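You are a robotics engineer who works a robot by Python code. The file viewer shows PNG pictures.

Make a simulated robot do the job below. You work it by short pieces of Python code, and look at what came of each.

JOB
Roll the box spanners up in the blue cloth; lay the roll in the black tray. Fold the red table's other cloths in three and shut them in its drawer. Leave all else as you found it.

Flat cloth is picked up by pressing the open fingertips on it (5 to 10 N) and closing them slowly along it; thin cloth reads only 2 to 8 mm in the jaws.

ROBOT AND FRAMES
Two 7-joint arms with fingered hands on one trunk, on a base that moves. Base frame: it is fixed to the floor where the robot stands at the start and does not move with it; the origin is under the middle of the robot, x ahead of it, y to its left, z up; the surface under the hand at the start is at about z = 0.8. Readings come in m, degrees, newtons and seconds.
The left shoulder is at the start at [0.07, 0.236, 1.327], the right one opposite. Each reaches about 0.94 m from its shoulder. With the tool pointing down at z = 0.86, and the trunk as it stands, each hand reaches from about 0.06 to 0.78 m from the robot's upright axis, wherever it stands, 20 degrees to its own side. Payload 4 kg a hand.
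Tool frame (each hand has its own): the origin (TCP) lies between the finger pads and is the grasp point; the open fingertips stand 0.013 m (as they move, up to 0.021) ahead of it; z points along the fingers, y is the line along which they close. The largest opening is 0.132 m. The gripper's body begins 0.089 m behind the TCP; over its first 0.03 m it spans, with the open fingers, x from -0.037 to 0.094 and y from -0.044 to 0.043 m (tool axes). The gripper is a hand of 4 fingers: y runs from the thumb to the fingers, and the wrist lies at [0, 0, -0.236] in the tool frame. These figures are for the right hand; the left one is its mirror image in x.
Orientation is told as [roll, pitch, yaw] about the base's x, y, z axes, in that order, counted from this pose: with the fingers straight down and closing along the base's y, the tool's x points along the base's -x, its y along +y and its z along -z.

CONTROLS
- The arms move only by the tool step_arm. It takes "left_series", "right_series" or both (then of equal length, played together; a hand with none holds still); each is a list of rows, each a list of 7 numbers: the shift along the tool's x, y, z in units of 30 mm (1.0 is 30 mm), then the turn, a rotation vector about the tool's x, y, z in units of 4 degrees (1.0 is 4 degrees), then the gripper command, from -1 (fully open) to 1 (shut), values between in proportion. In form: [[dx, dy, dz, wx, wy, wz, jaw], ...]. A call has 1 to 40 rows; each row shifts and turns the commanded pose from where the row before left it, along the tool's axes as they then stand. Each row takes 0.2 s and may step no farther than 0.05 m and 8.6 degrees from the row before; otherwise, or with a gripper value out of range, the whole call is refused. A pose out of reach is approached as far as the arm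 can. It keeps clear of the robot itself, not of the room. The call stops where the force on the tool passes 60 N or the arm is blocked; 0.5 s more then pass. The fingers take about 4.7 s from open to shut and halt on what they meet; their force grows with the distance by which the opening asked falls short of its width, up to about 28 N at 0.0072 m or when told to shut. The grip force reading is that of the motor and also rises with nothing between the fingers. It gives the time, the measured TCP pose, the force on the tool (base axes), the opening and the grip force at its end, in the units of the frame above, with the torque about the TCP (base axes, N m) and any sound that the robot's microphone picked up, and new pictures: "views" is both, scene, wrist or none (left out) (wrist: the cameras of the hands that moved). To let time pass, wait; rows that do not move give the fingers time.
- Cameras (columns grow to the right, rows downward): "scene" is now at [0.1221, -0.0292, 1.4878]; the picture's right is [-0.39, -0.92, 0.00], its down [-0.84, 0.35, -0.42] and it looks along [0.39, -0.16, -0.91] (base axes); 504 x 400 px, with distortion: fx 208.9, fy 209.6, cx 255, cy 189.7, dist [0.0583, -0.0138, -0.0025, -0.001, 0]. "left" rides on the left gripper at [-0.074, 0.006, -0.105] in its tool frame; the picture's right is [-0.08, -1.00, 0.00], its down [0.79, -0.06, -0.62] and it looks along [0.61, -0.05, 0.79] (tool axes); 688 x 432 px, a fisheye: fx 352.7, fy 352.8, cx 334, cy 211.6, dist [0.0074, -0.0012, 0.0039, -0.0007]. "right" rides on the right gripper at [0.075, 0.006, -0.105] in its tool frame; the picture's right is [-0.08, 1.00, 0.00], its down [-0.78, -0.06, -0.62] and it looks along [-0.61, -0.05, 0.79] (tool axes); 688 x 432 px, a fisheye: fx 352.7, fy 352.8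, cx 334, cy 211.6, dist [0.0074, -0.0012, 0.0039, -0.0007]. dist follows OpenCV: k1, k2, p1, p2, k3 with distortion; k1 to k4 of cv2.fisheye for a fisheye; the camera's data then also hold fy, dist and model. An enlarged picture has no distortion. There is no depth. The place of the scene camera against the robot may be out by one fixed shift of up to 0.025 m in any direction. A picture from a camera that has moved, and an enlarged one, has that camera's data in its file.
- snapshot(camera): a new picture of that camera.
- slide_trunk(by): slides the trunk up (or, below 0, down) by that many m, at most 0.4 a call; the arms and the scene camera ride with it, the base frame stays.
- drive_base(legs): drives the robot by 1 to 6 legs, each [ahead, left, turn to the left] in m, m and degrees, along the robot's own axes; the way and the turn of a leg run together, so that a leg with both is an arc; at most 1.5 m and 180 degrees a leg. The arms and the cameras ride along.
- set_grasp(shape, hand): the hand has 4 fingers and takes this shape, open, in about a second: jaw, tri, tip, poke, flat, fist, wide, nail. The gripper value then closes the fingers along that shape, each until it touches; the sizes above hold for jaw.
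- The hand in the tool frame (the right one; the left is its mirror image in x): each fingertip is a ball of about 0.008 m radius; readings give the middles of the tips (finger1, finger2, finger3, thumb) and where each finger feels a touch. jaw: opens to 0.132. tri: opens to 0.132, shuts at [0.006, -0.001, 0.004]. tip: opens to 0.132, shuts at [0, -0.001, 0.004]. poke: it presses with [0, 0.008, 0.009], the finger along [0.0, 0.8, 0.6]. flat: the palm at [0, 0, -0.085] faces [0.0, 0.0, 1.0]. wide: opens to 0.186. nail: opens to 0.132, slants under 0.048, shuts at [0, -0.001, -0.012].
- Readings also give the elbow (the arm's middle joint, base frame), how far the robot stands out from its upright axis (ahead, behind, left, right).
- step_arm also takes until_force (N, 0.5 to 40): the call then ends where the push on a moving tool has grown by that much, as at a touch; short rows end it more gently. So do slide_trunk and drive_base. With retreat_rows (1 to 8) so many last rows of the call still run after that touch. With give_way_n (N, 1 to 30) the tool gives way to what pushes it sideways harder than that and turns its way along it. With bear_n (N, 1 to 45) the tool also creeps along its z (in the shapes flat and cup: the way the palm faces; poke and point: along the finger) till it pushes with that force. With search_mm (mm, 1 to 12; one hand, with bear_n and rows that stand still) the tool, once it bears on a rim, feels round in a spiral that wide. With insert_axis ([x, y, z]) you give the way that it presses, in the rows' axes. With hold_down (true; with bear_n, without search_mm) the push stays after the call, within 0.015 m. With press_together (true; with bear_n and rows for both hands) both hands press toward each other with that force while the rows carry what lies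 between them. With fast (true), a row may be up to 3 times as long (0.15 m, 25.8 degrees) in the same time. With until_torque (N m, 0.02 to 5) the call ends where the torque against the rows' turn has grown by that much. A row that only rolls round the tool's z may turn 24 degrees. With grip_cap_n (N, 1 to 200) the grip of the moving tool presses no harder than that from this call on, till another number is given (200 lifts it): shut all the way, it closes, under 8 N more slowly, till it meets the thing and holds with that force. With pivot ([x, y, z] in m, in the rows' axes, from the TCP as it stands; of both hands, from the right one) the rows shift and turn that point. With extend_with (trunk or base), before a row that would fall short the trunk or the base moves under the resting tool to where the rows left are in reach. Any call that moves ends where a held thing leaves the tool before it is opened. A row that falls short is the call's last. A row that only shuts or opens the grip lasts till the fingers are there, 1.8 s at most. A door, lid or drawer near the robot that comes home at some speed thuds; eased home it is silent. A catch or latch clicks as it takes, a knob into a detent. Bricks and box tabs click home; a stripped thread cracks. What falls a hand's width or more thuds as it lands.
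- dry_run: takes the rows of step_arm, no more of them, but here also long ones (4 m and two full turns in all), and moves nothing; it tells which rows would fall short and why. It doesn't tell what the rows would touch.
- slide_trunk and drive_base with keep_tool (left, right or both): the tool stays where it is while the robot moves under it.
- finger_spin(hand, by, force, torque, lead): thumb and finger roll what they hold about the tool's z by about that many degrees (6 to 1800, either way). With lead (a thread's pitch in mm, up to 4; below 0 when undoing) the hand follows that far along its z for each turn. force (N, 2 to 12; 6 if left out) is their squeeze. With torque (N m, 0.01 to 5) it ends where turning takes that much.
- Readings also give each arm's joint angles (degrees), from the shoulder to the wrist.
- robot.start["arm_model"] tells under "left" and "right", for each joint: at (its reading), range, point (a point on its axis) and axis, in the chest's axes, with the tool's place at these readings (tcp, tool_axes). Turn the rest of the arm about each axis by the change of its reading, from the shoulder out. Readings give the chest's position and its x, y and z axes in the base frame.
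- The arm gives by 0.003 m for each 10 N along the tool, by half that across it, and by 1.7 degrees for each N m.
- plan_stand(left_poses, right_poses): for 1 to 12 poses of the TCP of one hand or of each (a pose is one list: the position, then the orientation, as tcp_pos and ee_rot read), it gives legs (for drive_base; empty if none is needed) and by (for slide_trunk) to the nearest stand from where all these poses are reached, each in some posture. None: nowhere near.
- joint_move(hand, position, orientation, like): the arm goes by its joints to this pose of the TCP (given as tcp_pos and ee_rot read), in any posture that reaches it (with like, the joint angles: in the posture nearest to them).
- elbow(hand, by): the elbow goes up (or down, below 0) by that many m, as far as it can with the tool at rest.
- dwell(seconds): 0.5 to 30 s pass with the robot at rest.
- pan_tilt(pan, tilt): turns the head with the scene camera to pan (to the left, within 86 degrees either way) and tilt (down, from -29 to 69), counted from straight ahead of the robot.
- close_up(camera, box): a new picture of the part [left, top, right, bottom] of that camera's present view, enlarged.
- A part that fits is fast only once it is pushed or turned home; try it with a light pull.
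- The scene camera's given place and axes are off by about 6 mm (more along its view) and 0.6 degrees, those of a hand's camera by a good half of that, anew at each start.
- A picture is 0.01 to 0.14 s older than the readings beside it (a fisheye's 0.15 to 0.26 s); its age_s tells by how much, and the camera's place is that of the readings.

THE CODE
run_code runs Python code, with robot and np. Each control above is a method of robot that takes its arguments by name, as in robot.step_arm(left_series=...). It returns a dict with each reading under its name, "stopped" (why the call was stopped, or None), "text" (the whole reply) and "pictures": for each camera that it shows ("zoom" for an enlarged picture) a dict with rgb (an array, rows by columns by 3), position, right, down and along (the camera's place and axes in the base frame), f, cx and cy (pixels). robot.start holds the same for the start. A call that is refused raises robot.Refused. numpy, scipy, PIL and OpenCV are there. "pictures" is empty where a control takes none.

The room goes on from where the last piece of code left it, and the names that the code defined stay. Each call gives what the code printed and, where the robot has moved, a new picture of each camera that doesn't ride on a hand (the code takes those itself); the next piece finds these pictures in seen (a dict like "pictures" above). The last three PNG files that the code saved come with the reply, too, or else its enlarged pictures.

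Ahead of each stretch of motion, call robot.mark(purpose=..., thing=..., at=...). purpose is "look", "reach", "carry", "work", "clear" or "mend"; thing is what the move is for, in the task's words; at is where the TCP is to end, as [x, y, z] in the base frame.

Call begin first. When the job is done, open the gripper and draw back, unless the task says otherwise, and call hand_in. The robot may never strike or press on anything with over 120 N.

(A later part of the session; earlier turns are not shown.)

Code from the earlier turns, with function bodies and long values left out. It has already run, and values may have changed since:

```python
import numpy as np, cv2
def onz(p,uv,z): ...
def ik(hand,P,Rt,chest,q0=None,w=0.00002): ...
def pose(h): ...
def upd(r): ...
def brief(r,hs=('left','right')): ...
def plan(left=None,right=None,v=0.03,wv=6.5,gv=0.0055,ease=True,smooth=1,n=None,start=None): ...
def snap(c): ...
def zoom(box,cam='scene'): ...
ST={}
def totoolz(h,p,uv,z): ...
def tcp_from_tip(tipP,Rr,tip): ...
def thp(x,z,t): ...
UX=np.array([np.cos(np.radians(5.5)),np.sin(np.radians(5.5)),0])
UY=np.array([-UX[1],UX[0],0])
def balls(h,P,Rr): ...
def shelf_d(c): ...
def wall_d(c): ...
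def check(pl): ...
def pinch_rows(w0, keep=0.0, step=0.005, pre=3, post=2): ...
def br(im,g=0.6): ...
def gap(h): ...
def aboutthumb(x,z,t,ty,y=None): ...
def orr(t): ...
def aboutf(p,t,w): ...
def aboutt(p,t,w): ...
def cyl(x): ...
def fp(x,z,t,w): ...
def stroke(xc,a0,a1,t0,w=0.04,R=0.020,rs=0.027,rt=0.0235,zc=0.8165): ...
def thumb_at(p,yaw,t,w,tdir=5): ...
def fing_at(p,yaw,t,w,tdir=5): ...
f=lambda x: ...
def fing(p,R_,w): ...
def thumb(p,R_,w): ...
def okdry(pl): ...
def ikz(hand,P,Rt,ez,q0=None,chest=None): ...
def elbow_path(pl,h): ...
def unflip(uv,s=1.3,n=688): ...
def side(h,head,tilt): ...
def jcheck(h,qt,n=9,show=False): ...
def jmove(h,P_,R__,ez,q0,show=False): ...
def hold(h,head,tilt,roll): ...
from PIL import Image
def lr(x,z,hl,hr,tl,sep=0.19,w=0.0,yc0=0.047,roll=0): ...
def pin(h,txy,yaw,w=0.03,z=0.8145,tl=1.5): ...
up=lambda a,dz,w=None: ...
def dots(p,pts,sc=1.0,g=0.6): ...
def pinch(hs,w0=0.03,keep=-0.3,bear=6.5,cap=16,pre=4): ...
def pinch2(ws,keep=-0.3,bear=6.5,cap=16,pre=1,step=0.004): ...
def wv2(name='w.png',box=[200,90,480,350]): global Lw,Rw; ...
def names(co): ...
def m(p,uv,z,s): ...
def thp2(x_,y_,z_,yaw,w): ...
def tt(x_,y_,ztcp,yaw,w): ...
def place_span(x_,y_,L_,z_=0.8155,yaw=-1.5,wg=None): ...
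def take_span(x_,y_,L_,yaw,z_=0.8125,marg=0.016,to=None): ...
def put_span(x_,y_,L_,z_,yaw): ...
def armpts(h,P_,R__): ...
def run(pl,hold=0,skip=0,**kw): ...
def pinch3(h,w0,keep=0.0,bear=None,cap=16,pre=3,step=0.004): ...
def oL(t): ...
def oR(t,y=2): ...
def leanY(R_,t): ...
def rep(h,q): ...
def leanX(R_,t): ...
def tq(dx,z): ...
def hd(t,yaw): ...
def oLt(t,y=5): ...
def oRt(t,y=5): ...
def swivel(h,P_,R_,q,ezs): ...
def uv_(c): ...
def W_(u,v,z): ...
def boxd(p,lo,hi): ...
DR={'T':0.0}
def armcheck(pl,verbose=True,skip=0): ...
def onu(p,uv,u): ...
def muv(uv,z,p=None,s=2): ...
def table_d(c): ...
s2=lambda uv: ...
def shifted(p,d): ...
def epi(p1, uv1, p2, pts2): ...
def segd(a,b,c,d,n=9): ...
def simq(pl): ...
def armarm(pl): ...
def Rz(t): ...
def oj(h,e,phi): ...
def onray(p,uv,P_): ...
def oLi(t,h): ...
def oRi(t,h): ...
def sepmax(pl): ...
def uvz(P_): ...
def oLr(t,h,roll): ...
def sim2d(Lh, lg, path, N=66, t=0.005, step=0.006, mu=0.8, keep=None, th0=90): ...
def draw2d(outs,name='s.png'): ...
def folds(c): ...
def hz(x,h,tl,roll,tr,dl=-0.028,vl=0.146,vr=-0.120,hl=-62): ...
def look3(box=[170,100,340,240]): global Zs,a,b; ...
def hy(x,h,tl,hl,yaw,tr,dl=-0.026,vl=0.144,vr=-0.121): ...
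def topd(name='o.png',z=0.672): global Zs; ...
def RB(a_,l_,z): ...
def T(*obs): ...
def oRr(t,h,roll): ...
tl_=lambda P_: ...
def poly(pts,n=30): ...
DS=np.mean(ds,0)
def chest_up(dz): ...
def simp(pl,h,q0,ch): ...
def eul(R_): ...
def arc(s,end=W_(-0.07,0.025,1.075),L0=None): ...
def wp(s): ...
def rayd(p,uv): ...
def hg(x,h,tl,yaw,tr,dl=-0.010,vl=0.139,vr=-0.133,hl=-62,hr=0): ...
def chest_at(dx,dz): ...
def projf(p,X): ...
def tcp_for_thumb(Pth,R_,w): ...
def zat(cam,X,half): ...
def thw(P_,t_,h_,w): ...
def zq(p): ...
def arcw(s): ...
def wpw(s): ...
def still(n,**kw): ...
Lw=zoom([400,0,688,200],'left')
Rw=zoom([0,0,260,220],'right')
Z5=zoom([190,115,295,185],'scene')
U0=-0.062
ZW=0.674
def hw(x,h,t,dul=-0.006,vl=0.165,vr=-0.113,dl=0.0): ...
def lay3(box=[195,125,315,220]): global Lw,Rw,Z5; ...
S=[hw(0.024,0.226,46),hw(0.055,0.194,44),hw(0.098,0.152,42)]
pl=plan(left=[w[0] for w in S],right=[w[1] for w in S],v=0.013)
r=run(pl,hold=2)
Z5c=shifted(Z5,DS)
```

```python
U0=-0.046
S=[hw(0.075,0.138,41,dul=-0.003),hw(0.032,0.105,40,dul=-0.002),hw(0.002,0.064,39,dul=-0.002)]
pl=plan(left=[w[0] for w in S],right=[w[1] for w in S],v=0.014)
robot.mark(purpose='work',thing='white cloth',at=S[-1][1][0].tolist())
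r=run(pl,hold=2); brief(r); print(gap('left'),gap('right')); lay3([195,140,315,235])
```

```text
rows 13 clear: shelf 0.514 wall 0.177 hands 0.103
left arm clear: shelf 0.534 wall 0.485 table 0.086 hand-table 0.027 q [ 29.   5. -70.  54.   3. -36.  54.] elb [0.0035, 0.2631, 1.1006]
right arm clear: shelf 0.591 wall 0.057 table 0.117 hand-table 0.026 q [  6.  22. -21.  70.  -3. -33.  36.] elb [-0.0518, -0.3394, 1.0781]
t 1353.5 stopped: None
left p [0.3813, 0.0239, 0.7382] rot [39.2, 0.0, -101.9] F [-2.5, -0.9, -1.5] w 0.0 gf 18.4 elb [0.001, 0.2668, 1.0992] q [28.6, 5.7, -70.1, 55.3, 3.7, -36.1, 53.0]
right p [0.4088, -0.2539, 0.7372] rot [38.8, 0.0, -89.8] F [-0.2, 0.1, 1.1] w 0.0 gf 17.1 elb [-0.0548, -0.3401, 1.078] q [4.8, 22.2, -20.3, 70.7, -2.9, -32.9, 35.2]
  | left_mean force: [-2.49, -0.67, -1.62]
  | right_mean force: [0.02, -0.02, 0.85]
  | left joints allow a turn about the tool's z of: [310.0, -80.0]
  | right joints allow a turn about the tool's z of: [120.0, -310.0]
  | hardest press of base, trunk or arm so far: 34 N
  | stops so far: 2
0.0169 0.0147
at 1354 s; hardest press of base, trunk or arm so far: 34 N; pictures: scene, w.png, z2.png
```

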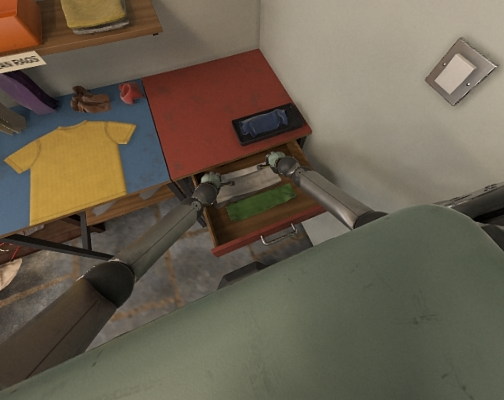

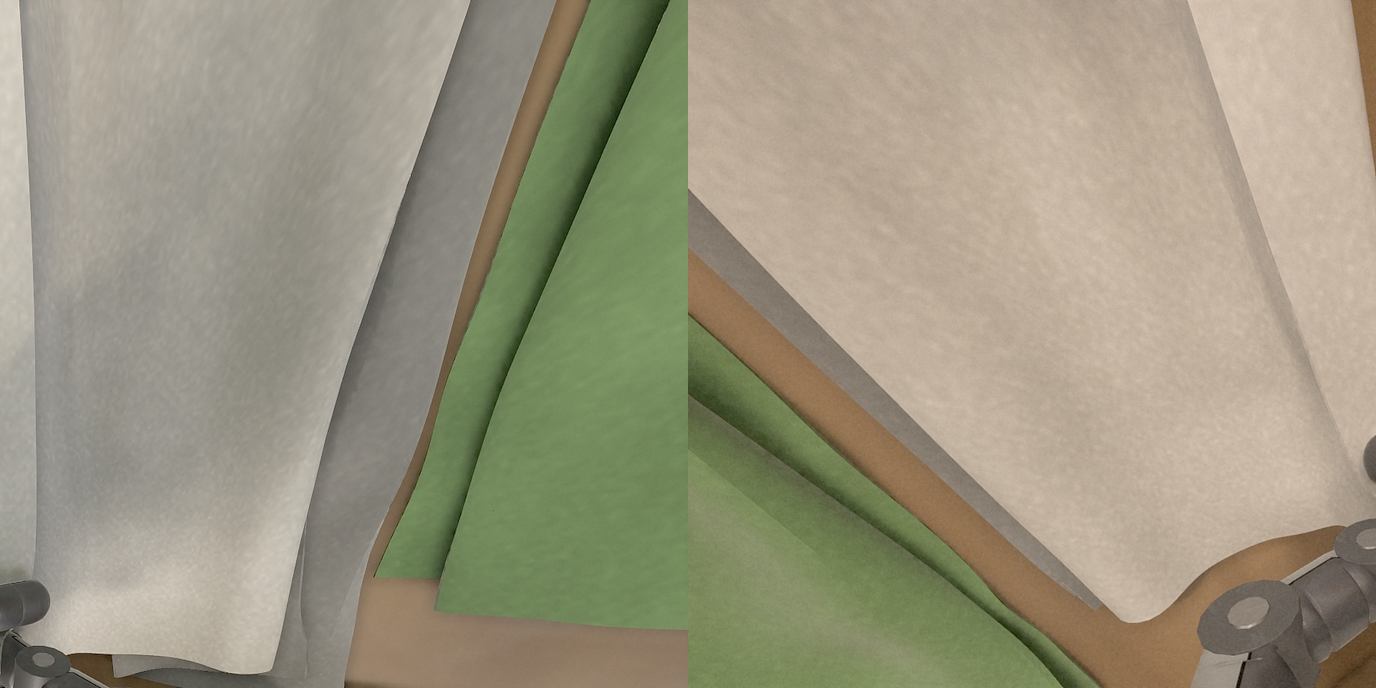

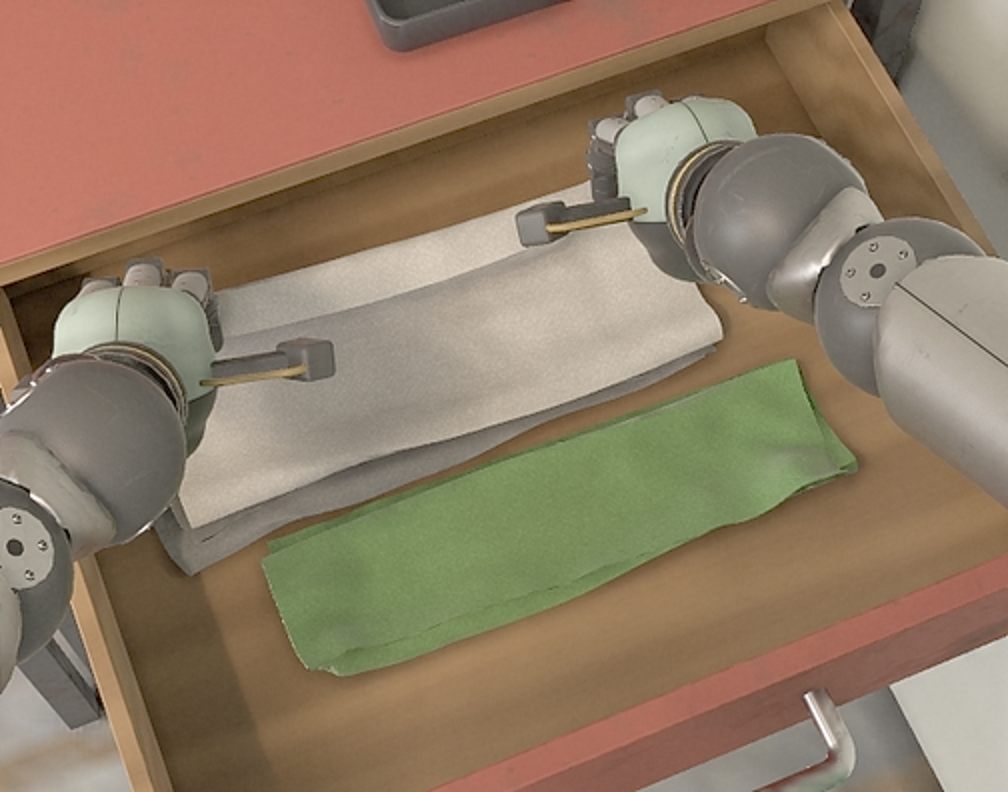

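```python
Z5c=shifted(Z5,DS)
print('crease S',[uvz(onz(Z5c,(p[0]/2,p[1]/2),0.682)).tolist() for p in [(190,528),(350,468),(500,424),(620,380),(722,338)]])
print('crease L',[uvz(onz(Lw,p,0.682)).tolist() for p in [(272,670),(320,450),(400,210),(468,5)]])
print('crease R',[uvz(onz(Rw,(p[0]-688,p[1]),0.682)).tolist() for p in [(690,192),(900,408),(1125,622)]])
S=[hw(0.034,0.053,35,dul=-0.002),hw(0.060,0.032,31,dul=-0.001,vl=0.166,vr=-0.114)]
pl=plan(left=[w[0] for w in S],right=[w[1] for w in S],v=0.012)
robot.mark(purpose='work',thing='white cloth',at=S[-1][1][0].tolist())
r=run(pl,hold=2); brief(r); print(gap('left'),gap('right')); lay3([195,140,315,235])
```

```text
crease S [[-0.13, 0.193, 0.682], [-0.13, 0.1, 0.682], [-0.136, 0.013, 0.682], [-0.137, -0.061, 0.682], [-0.134, -0.126, 0.682]]
crease L [[-0.13, 0.18, 0.682], [-0.129, 0.11, 0.682], [-0.133, 0.067, 0.682], [-0.135, 0.044, 0.682]]
crease R [[-0.135, -0.02, 0.682], [-0.135, -0.055, 0.682], [-0.132, -0.13, 0.682]]
rows 8 clear: shelf 0.514 wall 0.175 hands 0.102
left arm clear: shelf 0.534 wall 0.478 table 0.072 hand-table 0.024 q [ 25.   5. -69.  57.  -1. -41.  54.] elb [-0.0157, 0.2629, 1.0899]
right arm clear: shelf 0.592 wall 0.112 table 0.101 hand-table 0.027 q [  1.  23. -19.  72.  -8. -38.  38.] elb [-0.0759, -0.3463, 1.0763]
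t 1356.1 stopped: None
left p [0.3244, 0.0184, 0.7056] rot [31.2, 0.3, -102.0] F [-2.0, -0.5, -1.6] w 0.0 gf 18.6 elb [-0.0161, 0.2671, 1.089] q [25.4, 5.9, -69.8, 57.6, -1.0, -42.0, 54.8]
right p [0.3517, -0.2602, 0.706] rot [31.0, 0.1, -90.3] F [0.0, -0.2, 1.3] w 0.0 gf 18.2 elb [-0.0779, -0.3489, 1.0757] q [0.6, 23.3, -19.1, 73.3, -7.7, -37.9, 38.5]
  | left_mean force: [-1.88, -0.48, -1.58]
  | right_mean force: [-0.03, -0.07, 1.04]
  | left joints allow a turn about the tool's z of: [320.0, -80.0]
  | right joints allow a turn about the tool's z of: [120.0, -310.0]
  | hardest press of base, trunk or arm so far: 34 N
  | stops so far: 2
0.0169 0.0147
at 1357 s; hardest press of base, trunk or arm so far: 34 N; pictures: scene, w.png, z2.png
```

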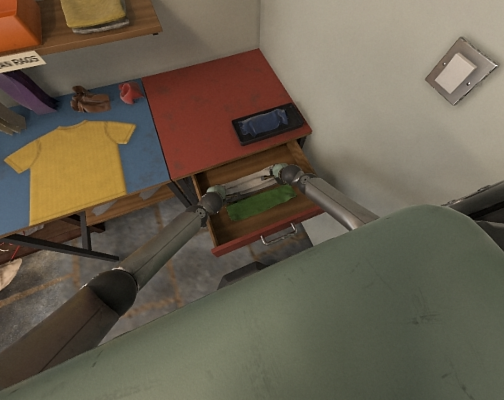

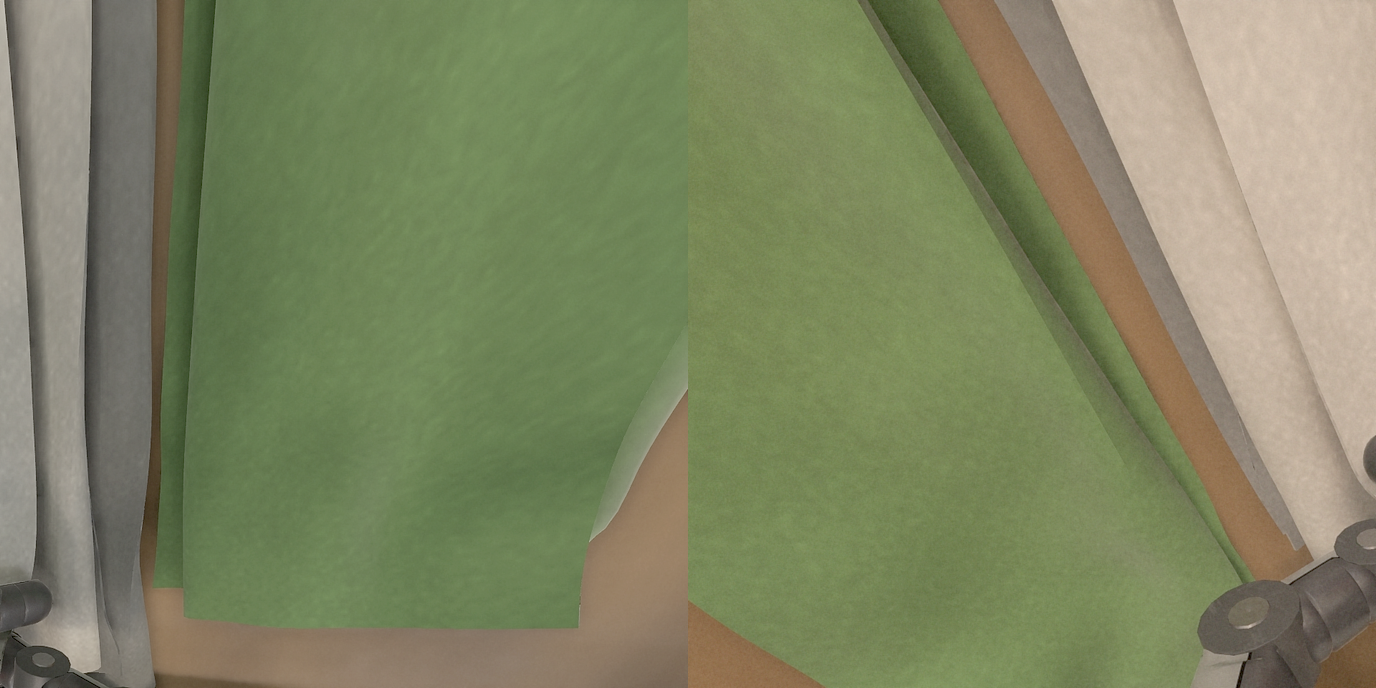

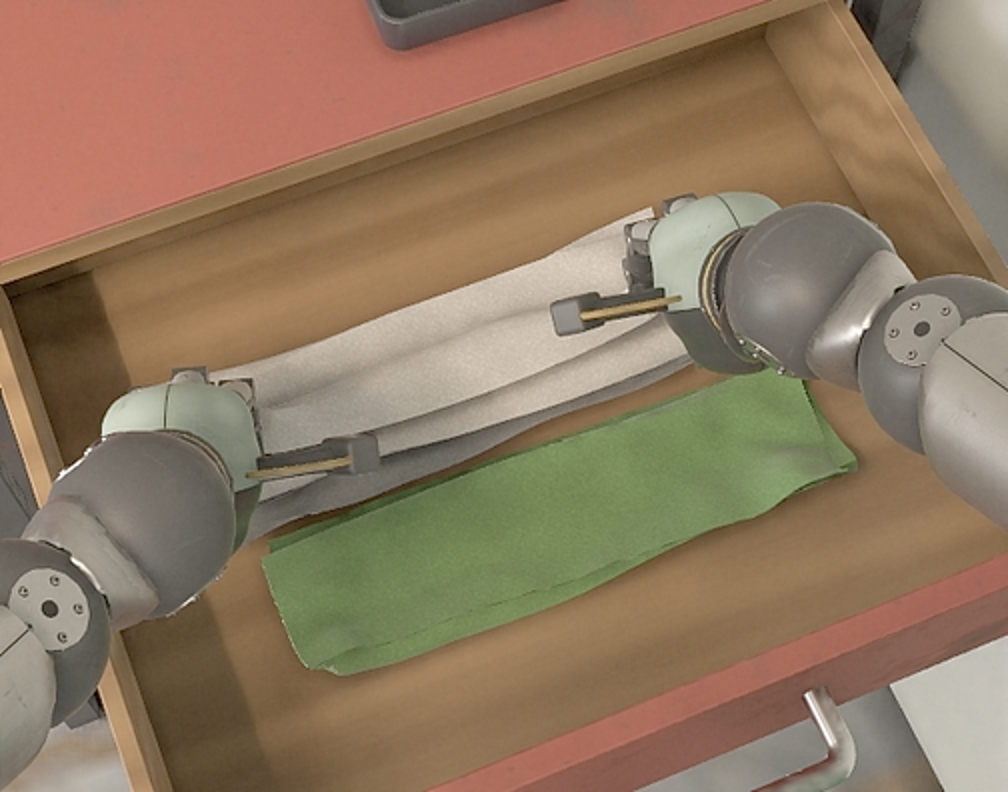

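```python
def hwo(x,h,t,w,dv=0.0):
    l_,r_=hw(x,h,t,dul=-0.001,vl=0.166+dv,vr=-0.114-dv); return (l_[0],l_[1],w),(r_[0],r_[1],w)
S=[hwo(0.067,0.031,29,0.0),hwo(0.069,0.034,28,0.026),hwo(0.085,0.042,27,0.027,0.003),hwo(0.092,0.085,30,0.03,0.003)]
pl=plan(left=[w[0] for w in S],right=[w[1] for w in S],v=0.014)
robot.mark(purpose='clear',thing='white cloth',at=S[-1][1][0].tolist())
r=run(pl,hold=2); brief(r); lay3([195,140,315,235])
```

```text
rows 12 clear: shelf 0.565 wall 0.172 hands 0.102
left arm clear: shelf 0.567 wall 0.475 table 0.071 hand-table 0.024 q [ 23.  13. -68.  76.  -4. -54.  56.] elb [-0.036, 0.3067, 1.0856]
right arm clear: shelf 0.622 wall 0.086 table 0.101 hand-table 0.043 q [ -7.  27. -14.  89. -13. -47.  43.] elb [-0.1166, -0.3766, 1.0848]
t 1360.1 stopped: None
left p [0.2918, 0.0185, 0.7599] rot [29.7, -0.1, -101.9] F [-2.0, -0.4, -1.7] w 0.0284 gf 0.0 elb [-0.0362, 0.31, 1.0858] q [22.8, 13.3, -68.2, 77.2, -4.7, -54.3, 57.2]
right p [0.3209, -0.2658, 0.7591] rot [29.8, -0.2, -89.9] F [0.2, -0.3, 0.9] w 0.0288 gf 0.0 elb [-0.1181, -0.3759, 1.085] q [-7.3, 26.9, -13.9, 89.7, -13.4, -47.0, 42.4]
  | left_mean force: [-2.22, -0.01, -1.74]
  | right_mean force: [-0.04, -0.35, 1.07]
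  | left joints allow a turn about the tool's z of: [330.0, -100.0]
  | right joints allow a turn about the tool's z of: [110.0, -310.0]
  | hardest press of base, trunk or arm so far: 34 N
  | stops so far: 2
at 1360 s; hardest press of base, trunk or arm so far: 34 N; pictures: scene, w.png, z2.png
```

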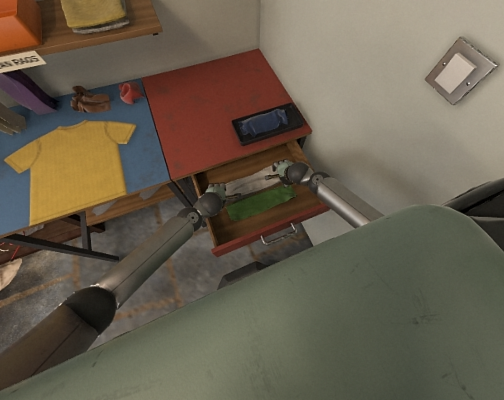

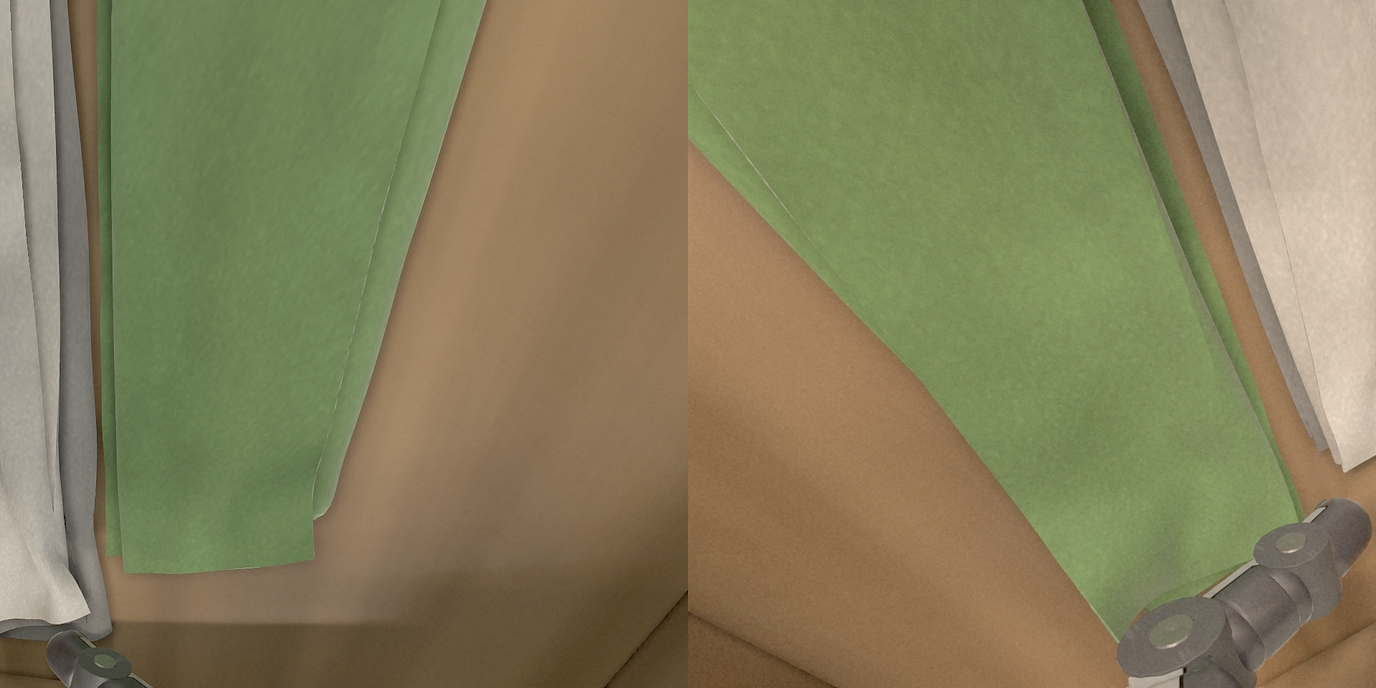

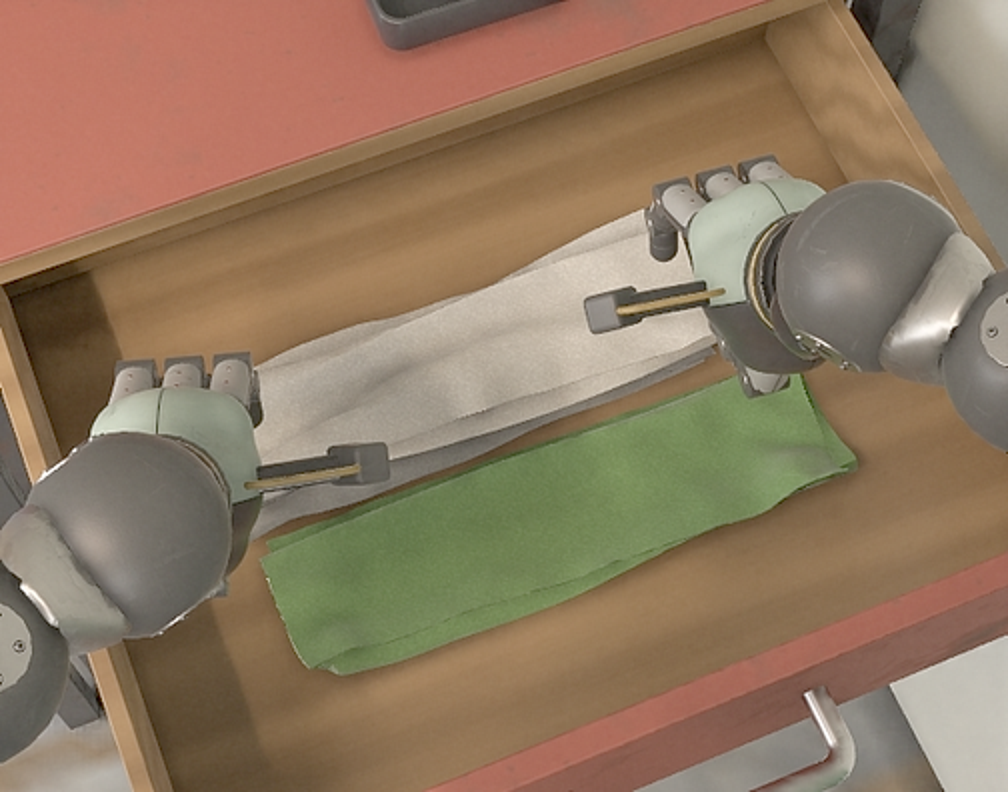

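```python
Lp=[(W_(-0.17,0.19,0.88),oLr(38,-12,180),0.035),(W_(-0.22,0.36,1.0),oLr(48,-10,175),0.05)]
Rp=[(W_(-0.19,-0.10,0.86),oRi(32,2),0.035),(W_(-0.385,-0.005,0.86),oRi(32,5.3),0.045)]
pl=plan(left=Lp,right=Rp,v=0.03)
print(check(pl),armarm(pl),okdry(pl)); armcheck(pl); print(np.round(np.hstack([elbow_path(pl,'right'),elbow_path(pl,'left')]),2))
q=armarm(pl)[1]['right'][0]
for u_,t_ in [(-0.385,40),(-0.385,50),(-0.2,50),(-0.038,50),(-0.038,58)]:
    for dz in (0,-0.07):
        qq,e,ea,el=ik('right',W_(u_,0,0.708),oRi(t_,5.3),chest_at(0,dz),q); print(u_,t_,dz,np.round(qq),round(e,4),uvz(el))
print(DR)
```

```text
rows 14 clear: shelf 0.559 wall 0.173 hands 0.108
(np.float64(0.5589066597568635), np.float64(0.17257446087172446), np.float64(0.10777199216941136)) (0.108, {'left': (array([ 26.,  63., -85., 138.,  30., -59.,  42.]), np.float64(0.0)), 'right': (array([-47.,  30., -30., 131.,  37., -46.,   7.]), np.float64(0.0))}) True
left arm clear: shelf 0.581 wall 0.480 table 0.124 hand-table 0.038 q [ 25.  63. -84. 138.  30. -59.  42.] elb [-0.1225, 0.5442, 1.2324]
right arm clear: shelf 0.635 wall 0.049 table 0.134 hand-table 0.087 q [-47.  28. -29. 131.  35. -46.   6.] elb [-0.3201, -0.3974, 1.1672]
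[[-0.12 -0.38  1.08 -0.03  0.31  1.09]
 [-0.15 -0.39  1.09 -0.05  0.35  1.09]
 [-0.2  -0.41  1.11 -0.05  0.4   1.11]
 [-0.25 -0.42  1.14 -0.07  0.47  1.15]
 [-0.3  -0.4   1.16 -0.11  0.52  1.2 ]]
-0.385 40 0 [-37.  22. -33.  96.  29. -17.  20.] 0.0 [-0.753 -0.151  1.122]
-0.385 40 -0.07 [-43.  26. -33. 112.  33. -25.  15.] 0.0 [-0.773 -0.175  1.078]
-0.385 50 0 [-37.  20. -35.  89.  34.  -2.  21.] 0.0 [-0.756 -0.138  1.118]
-0.385 50 -0.07 [-43.  25. -35. 105.  37.  -9.  16.] 0.0 [-0.779 -0.167  1.078]
-0.2 50 0 [-16.  16. -30.  81.  22. -14.  22.] 0.0 [-0.645 -0.116  1.067]
-0.2 50 -0.07 [-21.  20. -29.  97.  24. -25.  19.] 0.0 [-0.669 -0.142  1.011]
-0.038 50 0 [  7.   9. -25.  57.  12. -14.  22.] 0.0 [-0.508 -0.073  1.06 ]
-0.038 50 -0.07 [  1.  13. -24.  77.  12. -27.  20.] 0.0 [-0.539 -0.098  0.989]
-0.038 58 0 [  7.   8. -27.  51.  17.  -2.  23.] 0.0 [-0.508 -0.065  1.059]
-0.038 58 -0.07 [  1.  13. -27.  73.  17. -16.  21.] 0.0 [-0.545 -0.098  0.988]
{'T': 0.347, 'vl': 0.241, 'vr': -0.241, 'zt': 0.76, 'zfront': 0.775, 'zb': 0.666}
at 1360 s; hardest press of base, trunk or arm so far: 34 N; pictures: scene
```

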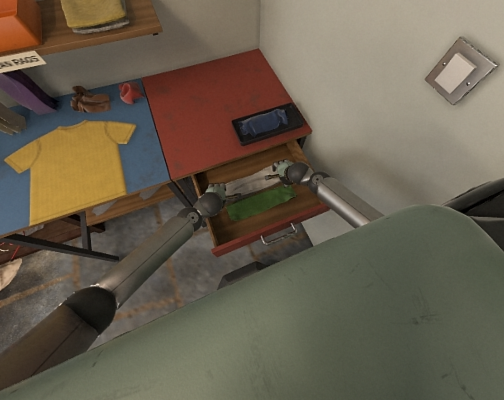

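```python
Lp=[(W_(-0.16,0.19,0.87),oLr(38,-12,180),0.035),(W_(-0.18,0.36,0.97),oLr(48,-10,178),0.05)]
Rp=[(W_(-0.17,-0.07,0.85),oRi(33,-2),0.035),(W_(-0.29,0.0,0.86),oRi(36,0),0.045)]
pl=plan(left=Lp,right=Rp,v=0.03); print(np.round(elbow_path(pl,'right'),2))
robot.mark(purpose='reach',thing='drawer',at=W_(-0.385,0,0.708).tolist())
r=run(pl,hold=1); brief(r); topd()
Z5=zoom([195,140,345,258],'scene'); Image.fromarray(br(Z5['rgb'])).resize((1008,792)).save('z2.png')
```

```text
[[-0.12 -0.38  1.08]
 [-0.14 -0.38  1.09]
 [-0.16 -0.4   1.1 ]
 [-0.18 -0.42  1.11]
 [-0.21 -0.4   1.11]]
rows 13 clear: shelf 0.551 wall 0.173 hands 0.099
left arm clear: shelf 0.581 wall 0.480 table 0.124 hand-table 0.038 q [ 22.  59. -73. 129.  14. -55.  55.] elb [-0.1203, 0.5325, 1.2136]
right arm clear: shelf 0.635 wall 0.051 table 0.134 hand-table 0.086 q [-25.  33. -42. 124.  46. -54.  14.] elb [-0.2127, -0.4068, 1.1146]
t 1363.4 stopped: None
left p [0.2326, 0.2055, 0.9691] rot [47.9, 1.2, -101.3] F [-2.6, -1.1, -1.8] w 0.0475 gf 0.1 elb [-0.122, 0.5339, 1.2141] q [21.1, 59.3, -72.4, 129.6, 14.4, -54.6, 54.6]
right p [0.1578, -0.1641, 0.8605] rot [36.0, 0.0, -90.1] F [0.0, -0.4, 1.0] w 0.0425 gf 0.1 elb [-0.1961, -0.419, 1.1189] q [-22.2, 36.0, -46.1, 123.8, 48.3, -54.7, 16.1]
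  | left joints allow a turn about the tool's z of: [240.0, -170.0]
  | right joints allow a turn about the tool's z of: [180.0, -250.0]
  | hardest press of base, trunk or arm so far: 34 N
  | stops so far: 2
at 1363 s; hardest press of base, trunk or arm so far: 34 N; pictures: scene, o.png, z2.png
```

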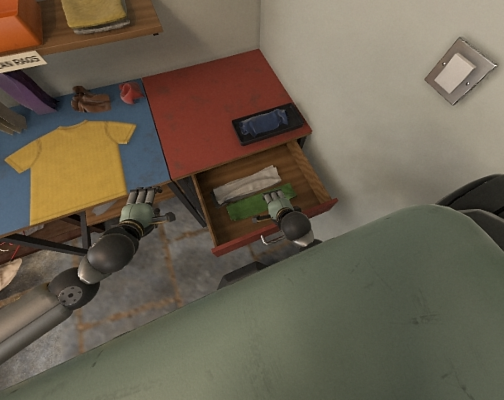

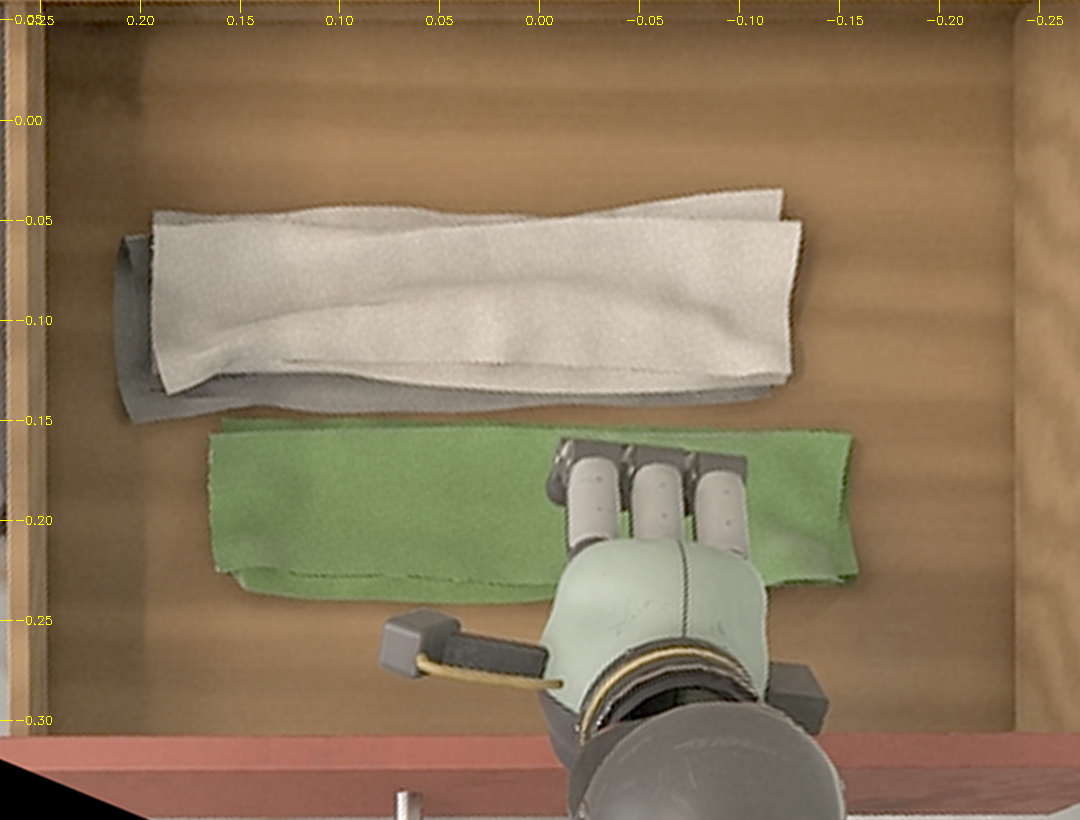

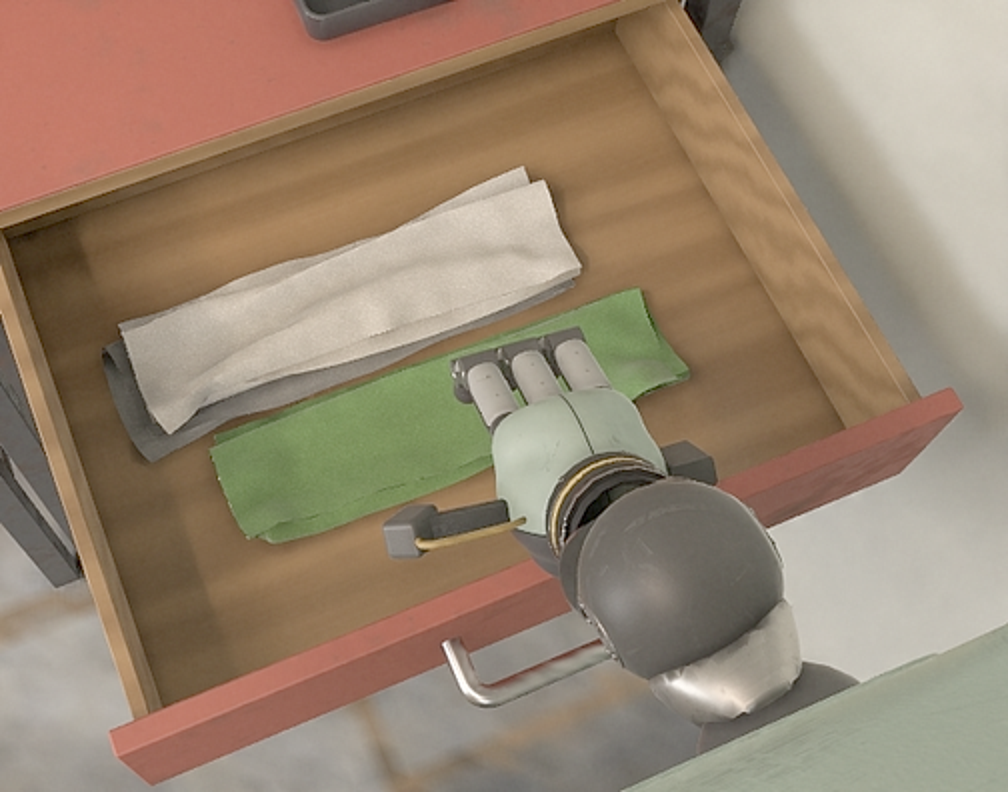

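```python
Rh=oRi(52,5.3); HB=W_(-0.385,0.0,0.708)
pre=HB-0.055*Rh[:,2]
pl=plan(right=[(W_(-0.405,0.0,0.835),oRi(42,3),0.04),(pre,Rh,0.036)],v=0.025)
print(check(pl),okdry(pl)); armcheck(pl); print([uvz(e_).tolist() for e_ in elbow_path(pl,'right')])
print(uvz(onz(shifted(Z5,DS),(270,338),0.708)),uvz(onz(shifted(Z5,DS),(242,350),0.708)))
```

```text
rows 11 clear: shelf 0.694 wall 0.284 hands 0.212
(np.float64(0.6941430906018824), np.float64(0.28421847296249286), np.float64(0.21169215097365102)) True
right arm clear: shelf 0.746 wall 0.036 table 0.197 hand-table 0.077 q [-33.  32. -57.  92.  55.  -6.  30.] elb [-0.263, -0.3994, 1.1312]
[[-0.666, -0.22, 1.119], [-0.698, -0.228, 1.137], [-0.728, -0.235, 1.158], [-0.732, -0.212, 1.143]]
[-0.388  0.024  0.708] [-0.389  0.062  0.708]
at 1363 s; hardest press of base, trunk or arm so far: 34 N; pictures: scene
```

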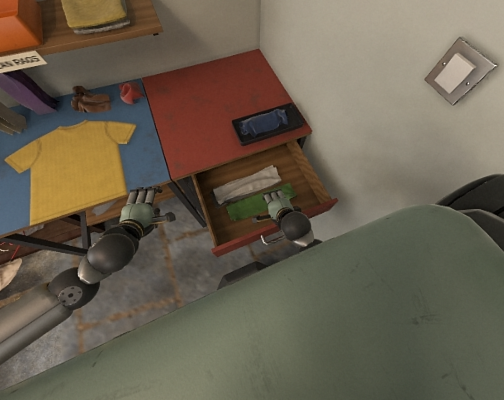

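```python
r=robot.elbow(hand='right',by=-0.035); upd(r); print(ST['right_elbow'],uvz(np.array(ST['right_elbow'])))
pl=plan(right=[(W_(-0.405,-0.005,0.835),oRi(42,3),0.04),(pre-0.005*UY,Rh,0.036)],v=0.025)
print([uvz(e_).tolist() for e_ in elbow_path(pl,'right')])
r=run(pl,hold=2); brief(r,('right',))
b=snap('right'); Rw=zoom([170,20,510,360],'right'); Image.fromarray(br(Rw['rgb'])).save('w.png')
Z5=zoom([240,195,330,265],'scene'); Image.fromarray(br(Z5['rgb'])).resize((1008,792)).save('z2.png')
```

```text
[-0.2582, -0.3642, 1.109] [-0.723 -0.159  1.109]
[[-0.723, -0.158, 1.108], [-0.758, -0.177, 1.138], [-0.788, -0.193, 1.172], [-0.785, -0.176, 1.158]]
rows 11 clear: shelf 0.694 wall 0.279 hands 0.212
right arm clear: shelf 0.745 wall 0.078 table 0.197 hand-table 0.077 q [-43.  25. -39.  95.  41.   1.  22.] elb [-0.3143, -0.3715, 1.1459]
t 1367.9 stopped: None
right p [0.0215, -0.1839, 0.7406] rot [52.1, 0.0, -84.6] F [0.1, -0.2, 0.4] w 0.0356 gf 0.0 elb [-0.3161, -0.3701, 1.1471] q [-43.5, 24.1, -37.6, 94.4, 40.2, 1.6, 21.8]
  | left_mean force: [-2.67, -0.74, -1.66]
  | right_mean force: [0.07, -0.16, 0.47]
  | right joints allow a turn about the tool's z of: [180.0, -210.0]
  | hardest press of base, trunk or arm so far: 34 N
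  | stops so far: 2
at 1368 s; hardest press of base, trunk or arm so far: 34 N; pictures: scene, w.png, z2.png
```

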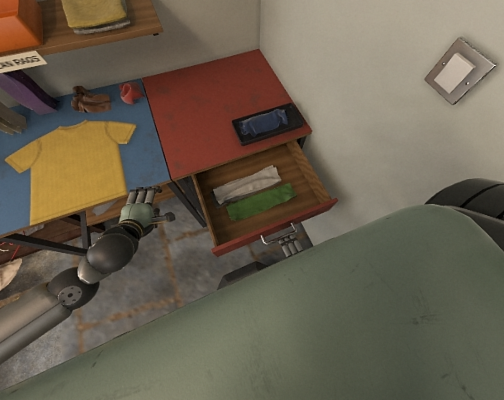

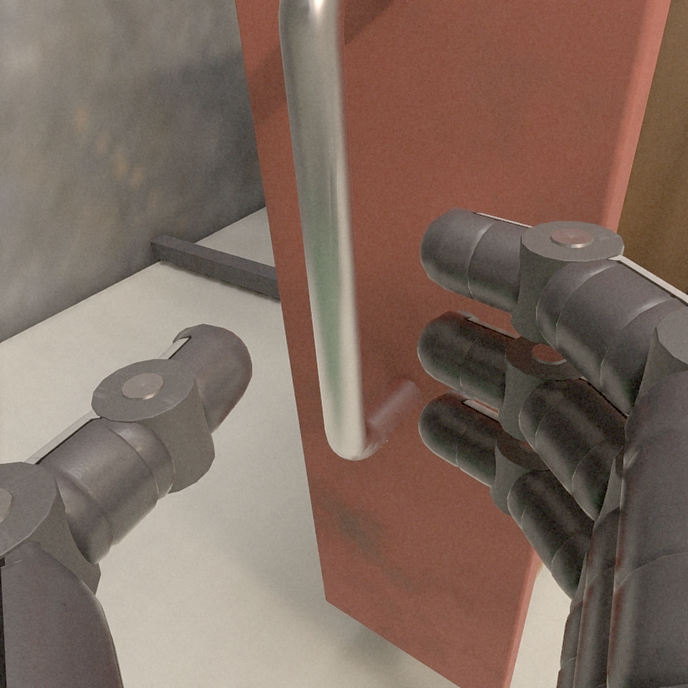

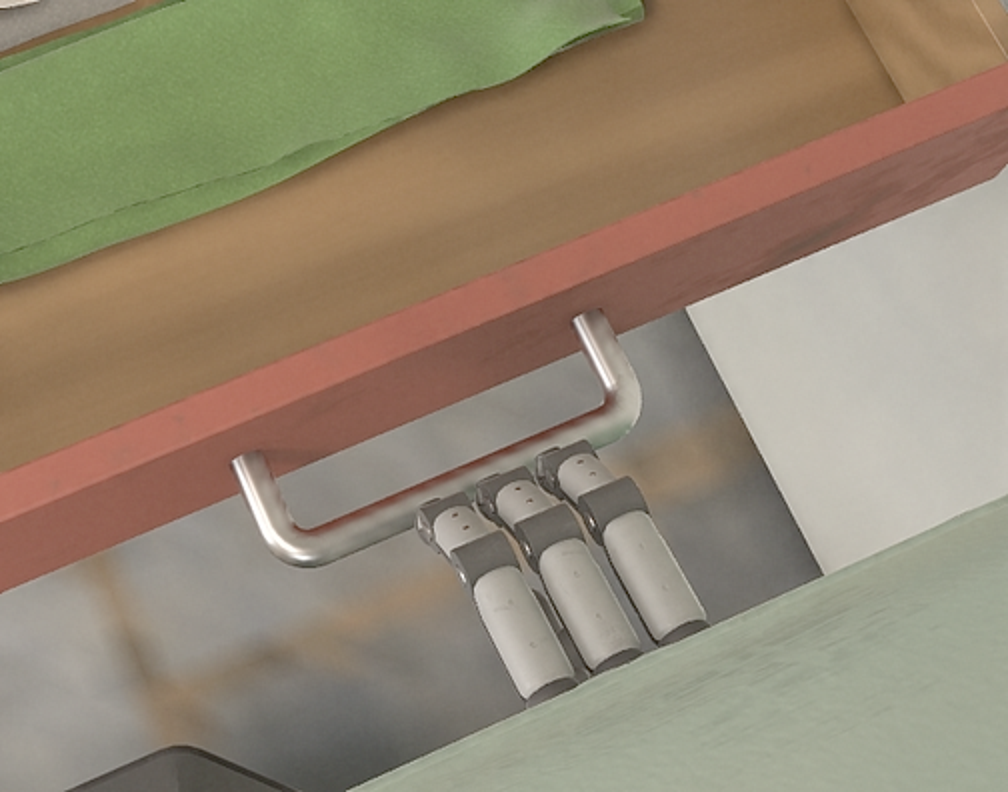

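```python
PR,RR=pose('right'); Z5c=shifted(Z5,DS)
bar=poly([(312,30),(325,200),(338,350),(346,440)])
for p in [(345,538),(400,515),(480,478),(600,425)]:
    X=epi(Z5c,(p[0]/2,p[1]/2),Rw,bar); print(uvz(np.array(X[0])),X[1],np.round((np.array(X[0])-PR)@RR,4))
```

```text
[-0.39   0.045  0.712] 0.0 [0.0517 0.001  0.0473]
[-0.39   0.023  0.712] 0.0 [0.0297 0.0008 0.0475]
[-0.388 -0.01   0.711] 0.0 [-0.0034  0.0008  0.0492]
[-0.387 -0.06   0.71 ] 0.0 [-0.0532  0.0009  0.0505]
at 1368 s; hardest press of base, trunk or arm so far: 34 N; pictures: none, as the robot has not moved
```

```python
G=PR+RR@np.array([0,0.001,0.046])
r=run(plan(right=[(G,RR,0.026)],v=0.02))
r=run(plan(right=[(G,RR,0.0)]),hold=2,grip_cap_n=10); brief(r,('right',))
PR,RR=pose('right'); print(uvz(PR))
END=PR+UX*0.322
DR['T']=0.0
pl=plan(right=[(END,RR,0.0)],v=0.022)
print(okdry(pl)); armcheck(pl); print([uvz(e_).tolist() for e_ in elbow_path(pl,'right')])
```

```text
rows 5 clear: shelf 0.852 wall 0.277 hands 0.361
right arm clear: shelf 0.919 wall 0.112 table 0.153 hand-table 0.043 q [-37.  22. -37.  88.  37.   1.  23.] elb [-0.292, -0.3544, 1.1216]
rows 7 clear: shelf 0.852 wall 0.277 hands 0.361
right arm clear: shelf 0.919 wall 0.125 table 0.153 hand-table 0.043 q [-37.  22. -36.  88.  37.   1.  23.] elb [-0.2926, -0.3537, 1.1218]
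t 1372.4 stopped: None
right p [0.0584, -0.1803, 0.7125] rot [52.0, 0.1, -84.5] F [-0.7, 1.1, 0.4] w 0.013 gf 10.8 elb [-0.291, -0.355, 1.1221] q [-37.3, 21.8, -36.5, 88.0, 36.6, 0.9, 23.4]
  | left_mean force: [-2.69, -0.73, -1.69]
  | right_mean force: [-0.59, 0.98, 0.42]
  | right_touch: [[0.0232, 0.0064, 0.0022], [-0.0001, 0.0068, 0.0017], [-0.0229, 0.0069, 0.003], [-0.0003, -0.0068, 0.0016]]
  | right joints allow a turn about the tool's z of: [180.0, -220.0]
  | hardest press of base, trunk or arm so far: 34 N
  | stops so far: 2
[-0.391 -0.006  0.712]
True
right arm clear: shelf 0.625 wall 0.125 table 0.160 hand-table 0.060 q [  3.  14. -31.  63.  16. -14.  27.] elb [-0.0771, -0.2854, 1.0603]
[[-0.756, -0.146, 1.122], [-0.732, -0.145, 1.107], [-0.696, -0.14, 1.09], [-0.656, -0.132, 1.075], [-0.61, -0.121, 1.064], [-0.56, -0.106, 1.06]]
at 1372 s; hardest press of base, trunk or arm so far: 34 N; pictures: scene
```

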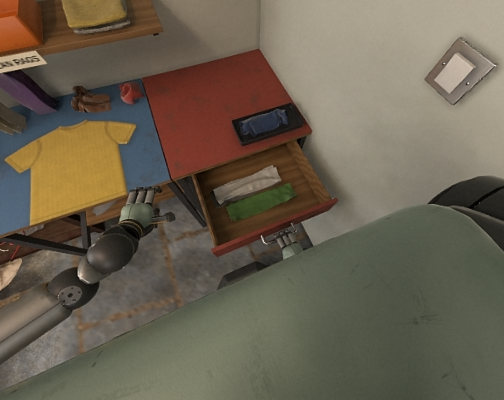

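```python
robot.mark(purpose='work',thing='drawer',at=(PR+UX*0.347).tolist())
r=run(pl,hold=0,give_way_n=8); brief(r,('right',)); print(uvz(pose('right')[0]))
Z5=zoom([190,110,330,220],'scene'); Image.fromarray(br(Z5['rgb'])).resize((1008,792)).save('z2.png')
```

```text
rows 17 clear: shelf 0.580 wall 0.277 hands 0.303
right arm clear: shelf 0.625 wall 0.125 table 0.160 hand-table 0.060 q [  3.  14. -31.  63.  16. -14.  27.] elb [-0.0771, -0.2854, 1.0603]
t 1373.7 stopped: stopped in row 4 (right hand): the held thing left the tool; the commanded pose is now the measured one
right p [0.0902, -0.1781, 0.7088] rot [51.8, -0.1, -84.4] F [1.8, -0.2, 0.3] w 0.0086 gf 9.7 elb [-0.2763, -0.3511, 1.1119] q [-34.0, 21.3, -35.4, 87.4, 34.2, -1.8, 23.0]
  | right_touch: [[0.0234, 0.0044, -0.0016], [-0.0005, 0.0057, -0.0009], [-0.0229, 0.0049, -0.0013], [0.0, -0.0059, -0.0017]]
  | right joints allow a turn about the tool's z of: [180.0, -220.0]
  | hardest press of base, trunk or arm so far: 34 N
  | stops so far: 2
  | stopped in row 4 (right hand): the held thing left the tool; the commanded pose is now the measured one
[-0.359 -0.007  0.709]
at 1374 s; hardest press of base, trunk or arm so far: 34 N; pictures: scene, z2.png
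```

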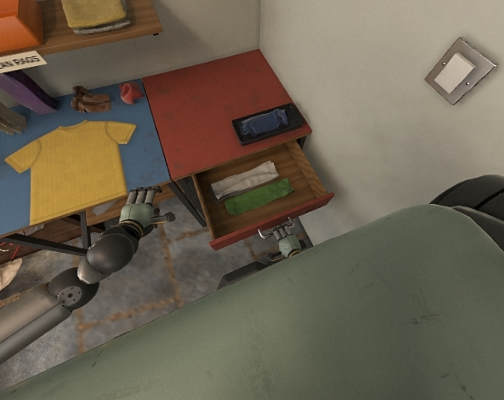

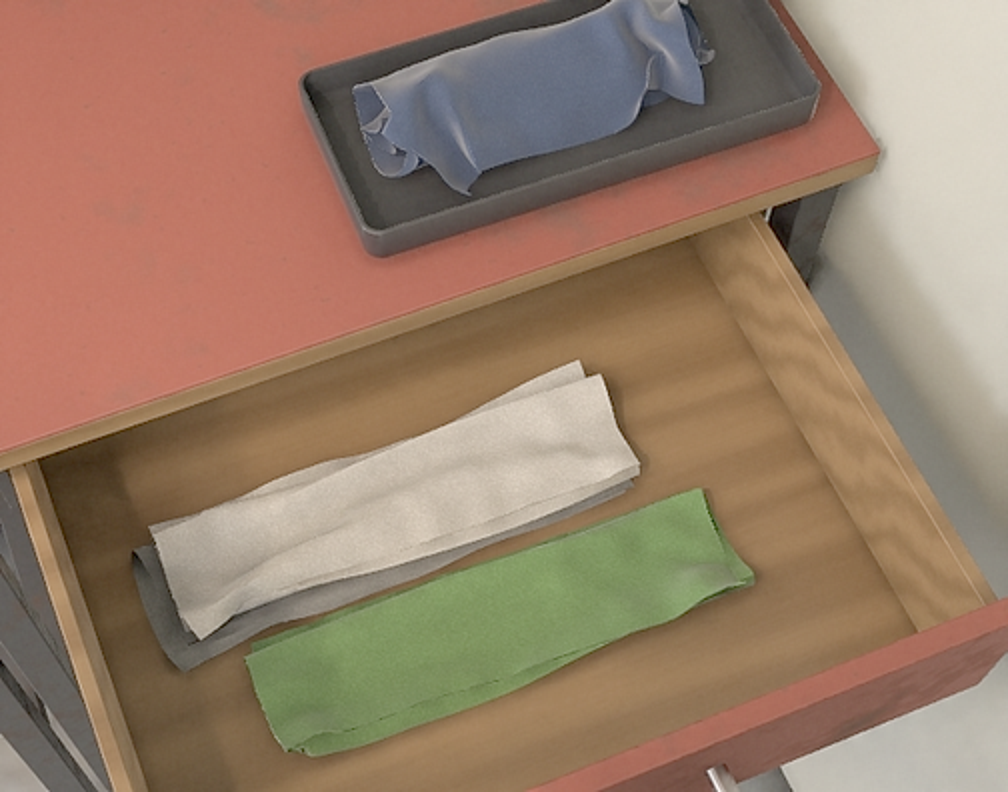

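```python
PR,RR=pose('right')
pl=plan(right=[(W_(-0.066,-0.006,0.709),RR,0.0)],v=0.02)
r=run(pl,hold=0,give_way_n=10,grip_cap_n=20); brief(r,('right',)); print(uvz(pose('right')[0]))
Z5=zoom([190,110,330,220],'scene'); Image.fromarray(br(Z5['rgb'])).resize((1008,792)).save('z2.png')
Rw=zoom([170,20,510,360],'right'); Image.fromarray(br(Rw['rgb'])).save('w.png')
```

```text
rows 17 clear: shelf 0.579 wall 0.276 hands 0.304
right arm clear: shelf 0.623 wall 0.127 table 0.157 hand-table 0.059 q [  3.  13. -30.  62.  15. -13.  26.] elb [-0.0733, -0.2818, 1.0601]
t 1377.6 stopped: None
right p [0.3775, -0.1487, 0.7057] rot [51.5, -0.1, -84.3] F [-3.1, 1.9, -4.8] w 0.0043 gf 20.7 elb [-0.08, -0.2812, 1.058] q [1.8, 12.5, -28.8, 63.0, 14.9, -13.2, 24.7]
  | right_touch: [[0.0227, 0.0015, -0.0073], -, [-0.023, 0.0025, -0.0064], [-0.0006, -0.0056, -0.0052]]
  | right joints allow a turn about the tool's z of: [110.0, -300.0]
  | hardest press of base, trunk or arm so far: 34 N
  | stops so far: 2
[-0.07  -0.006  0.706]
at 1378 s; hardest press of base, trunk or arm so far: 34 N; pictures: scene, z2.png, w.png
```

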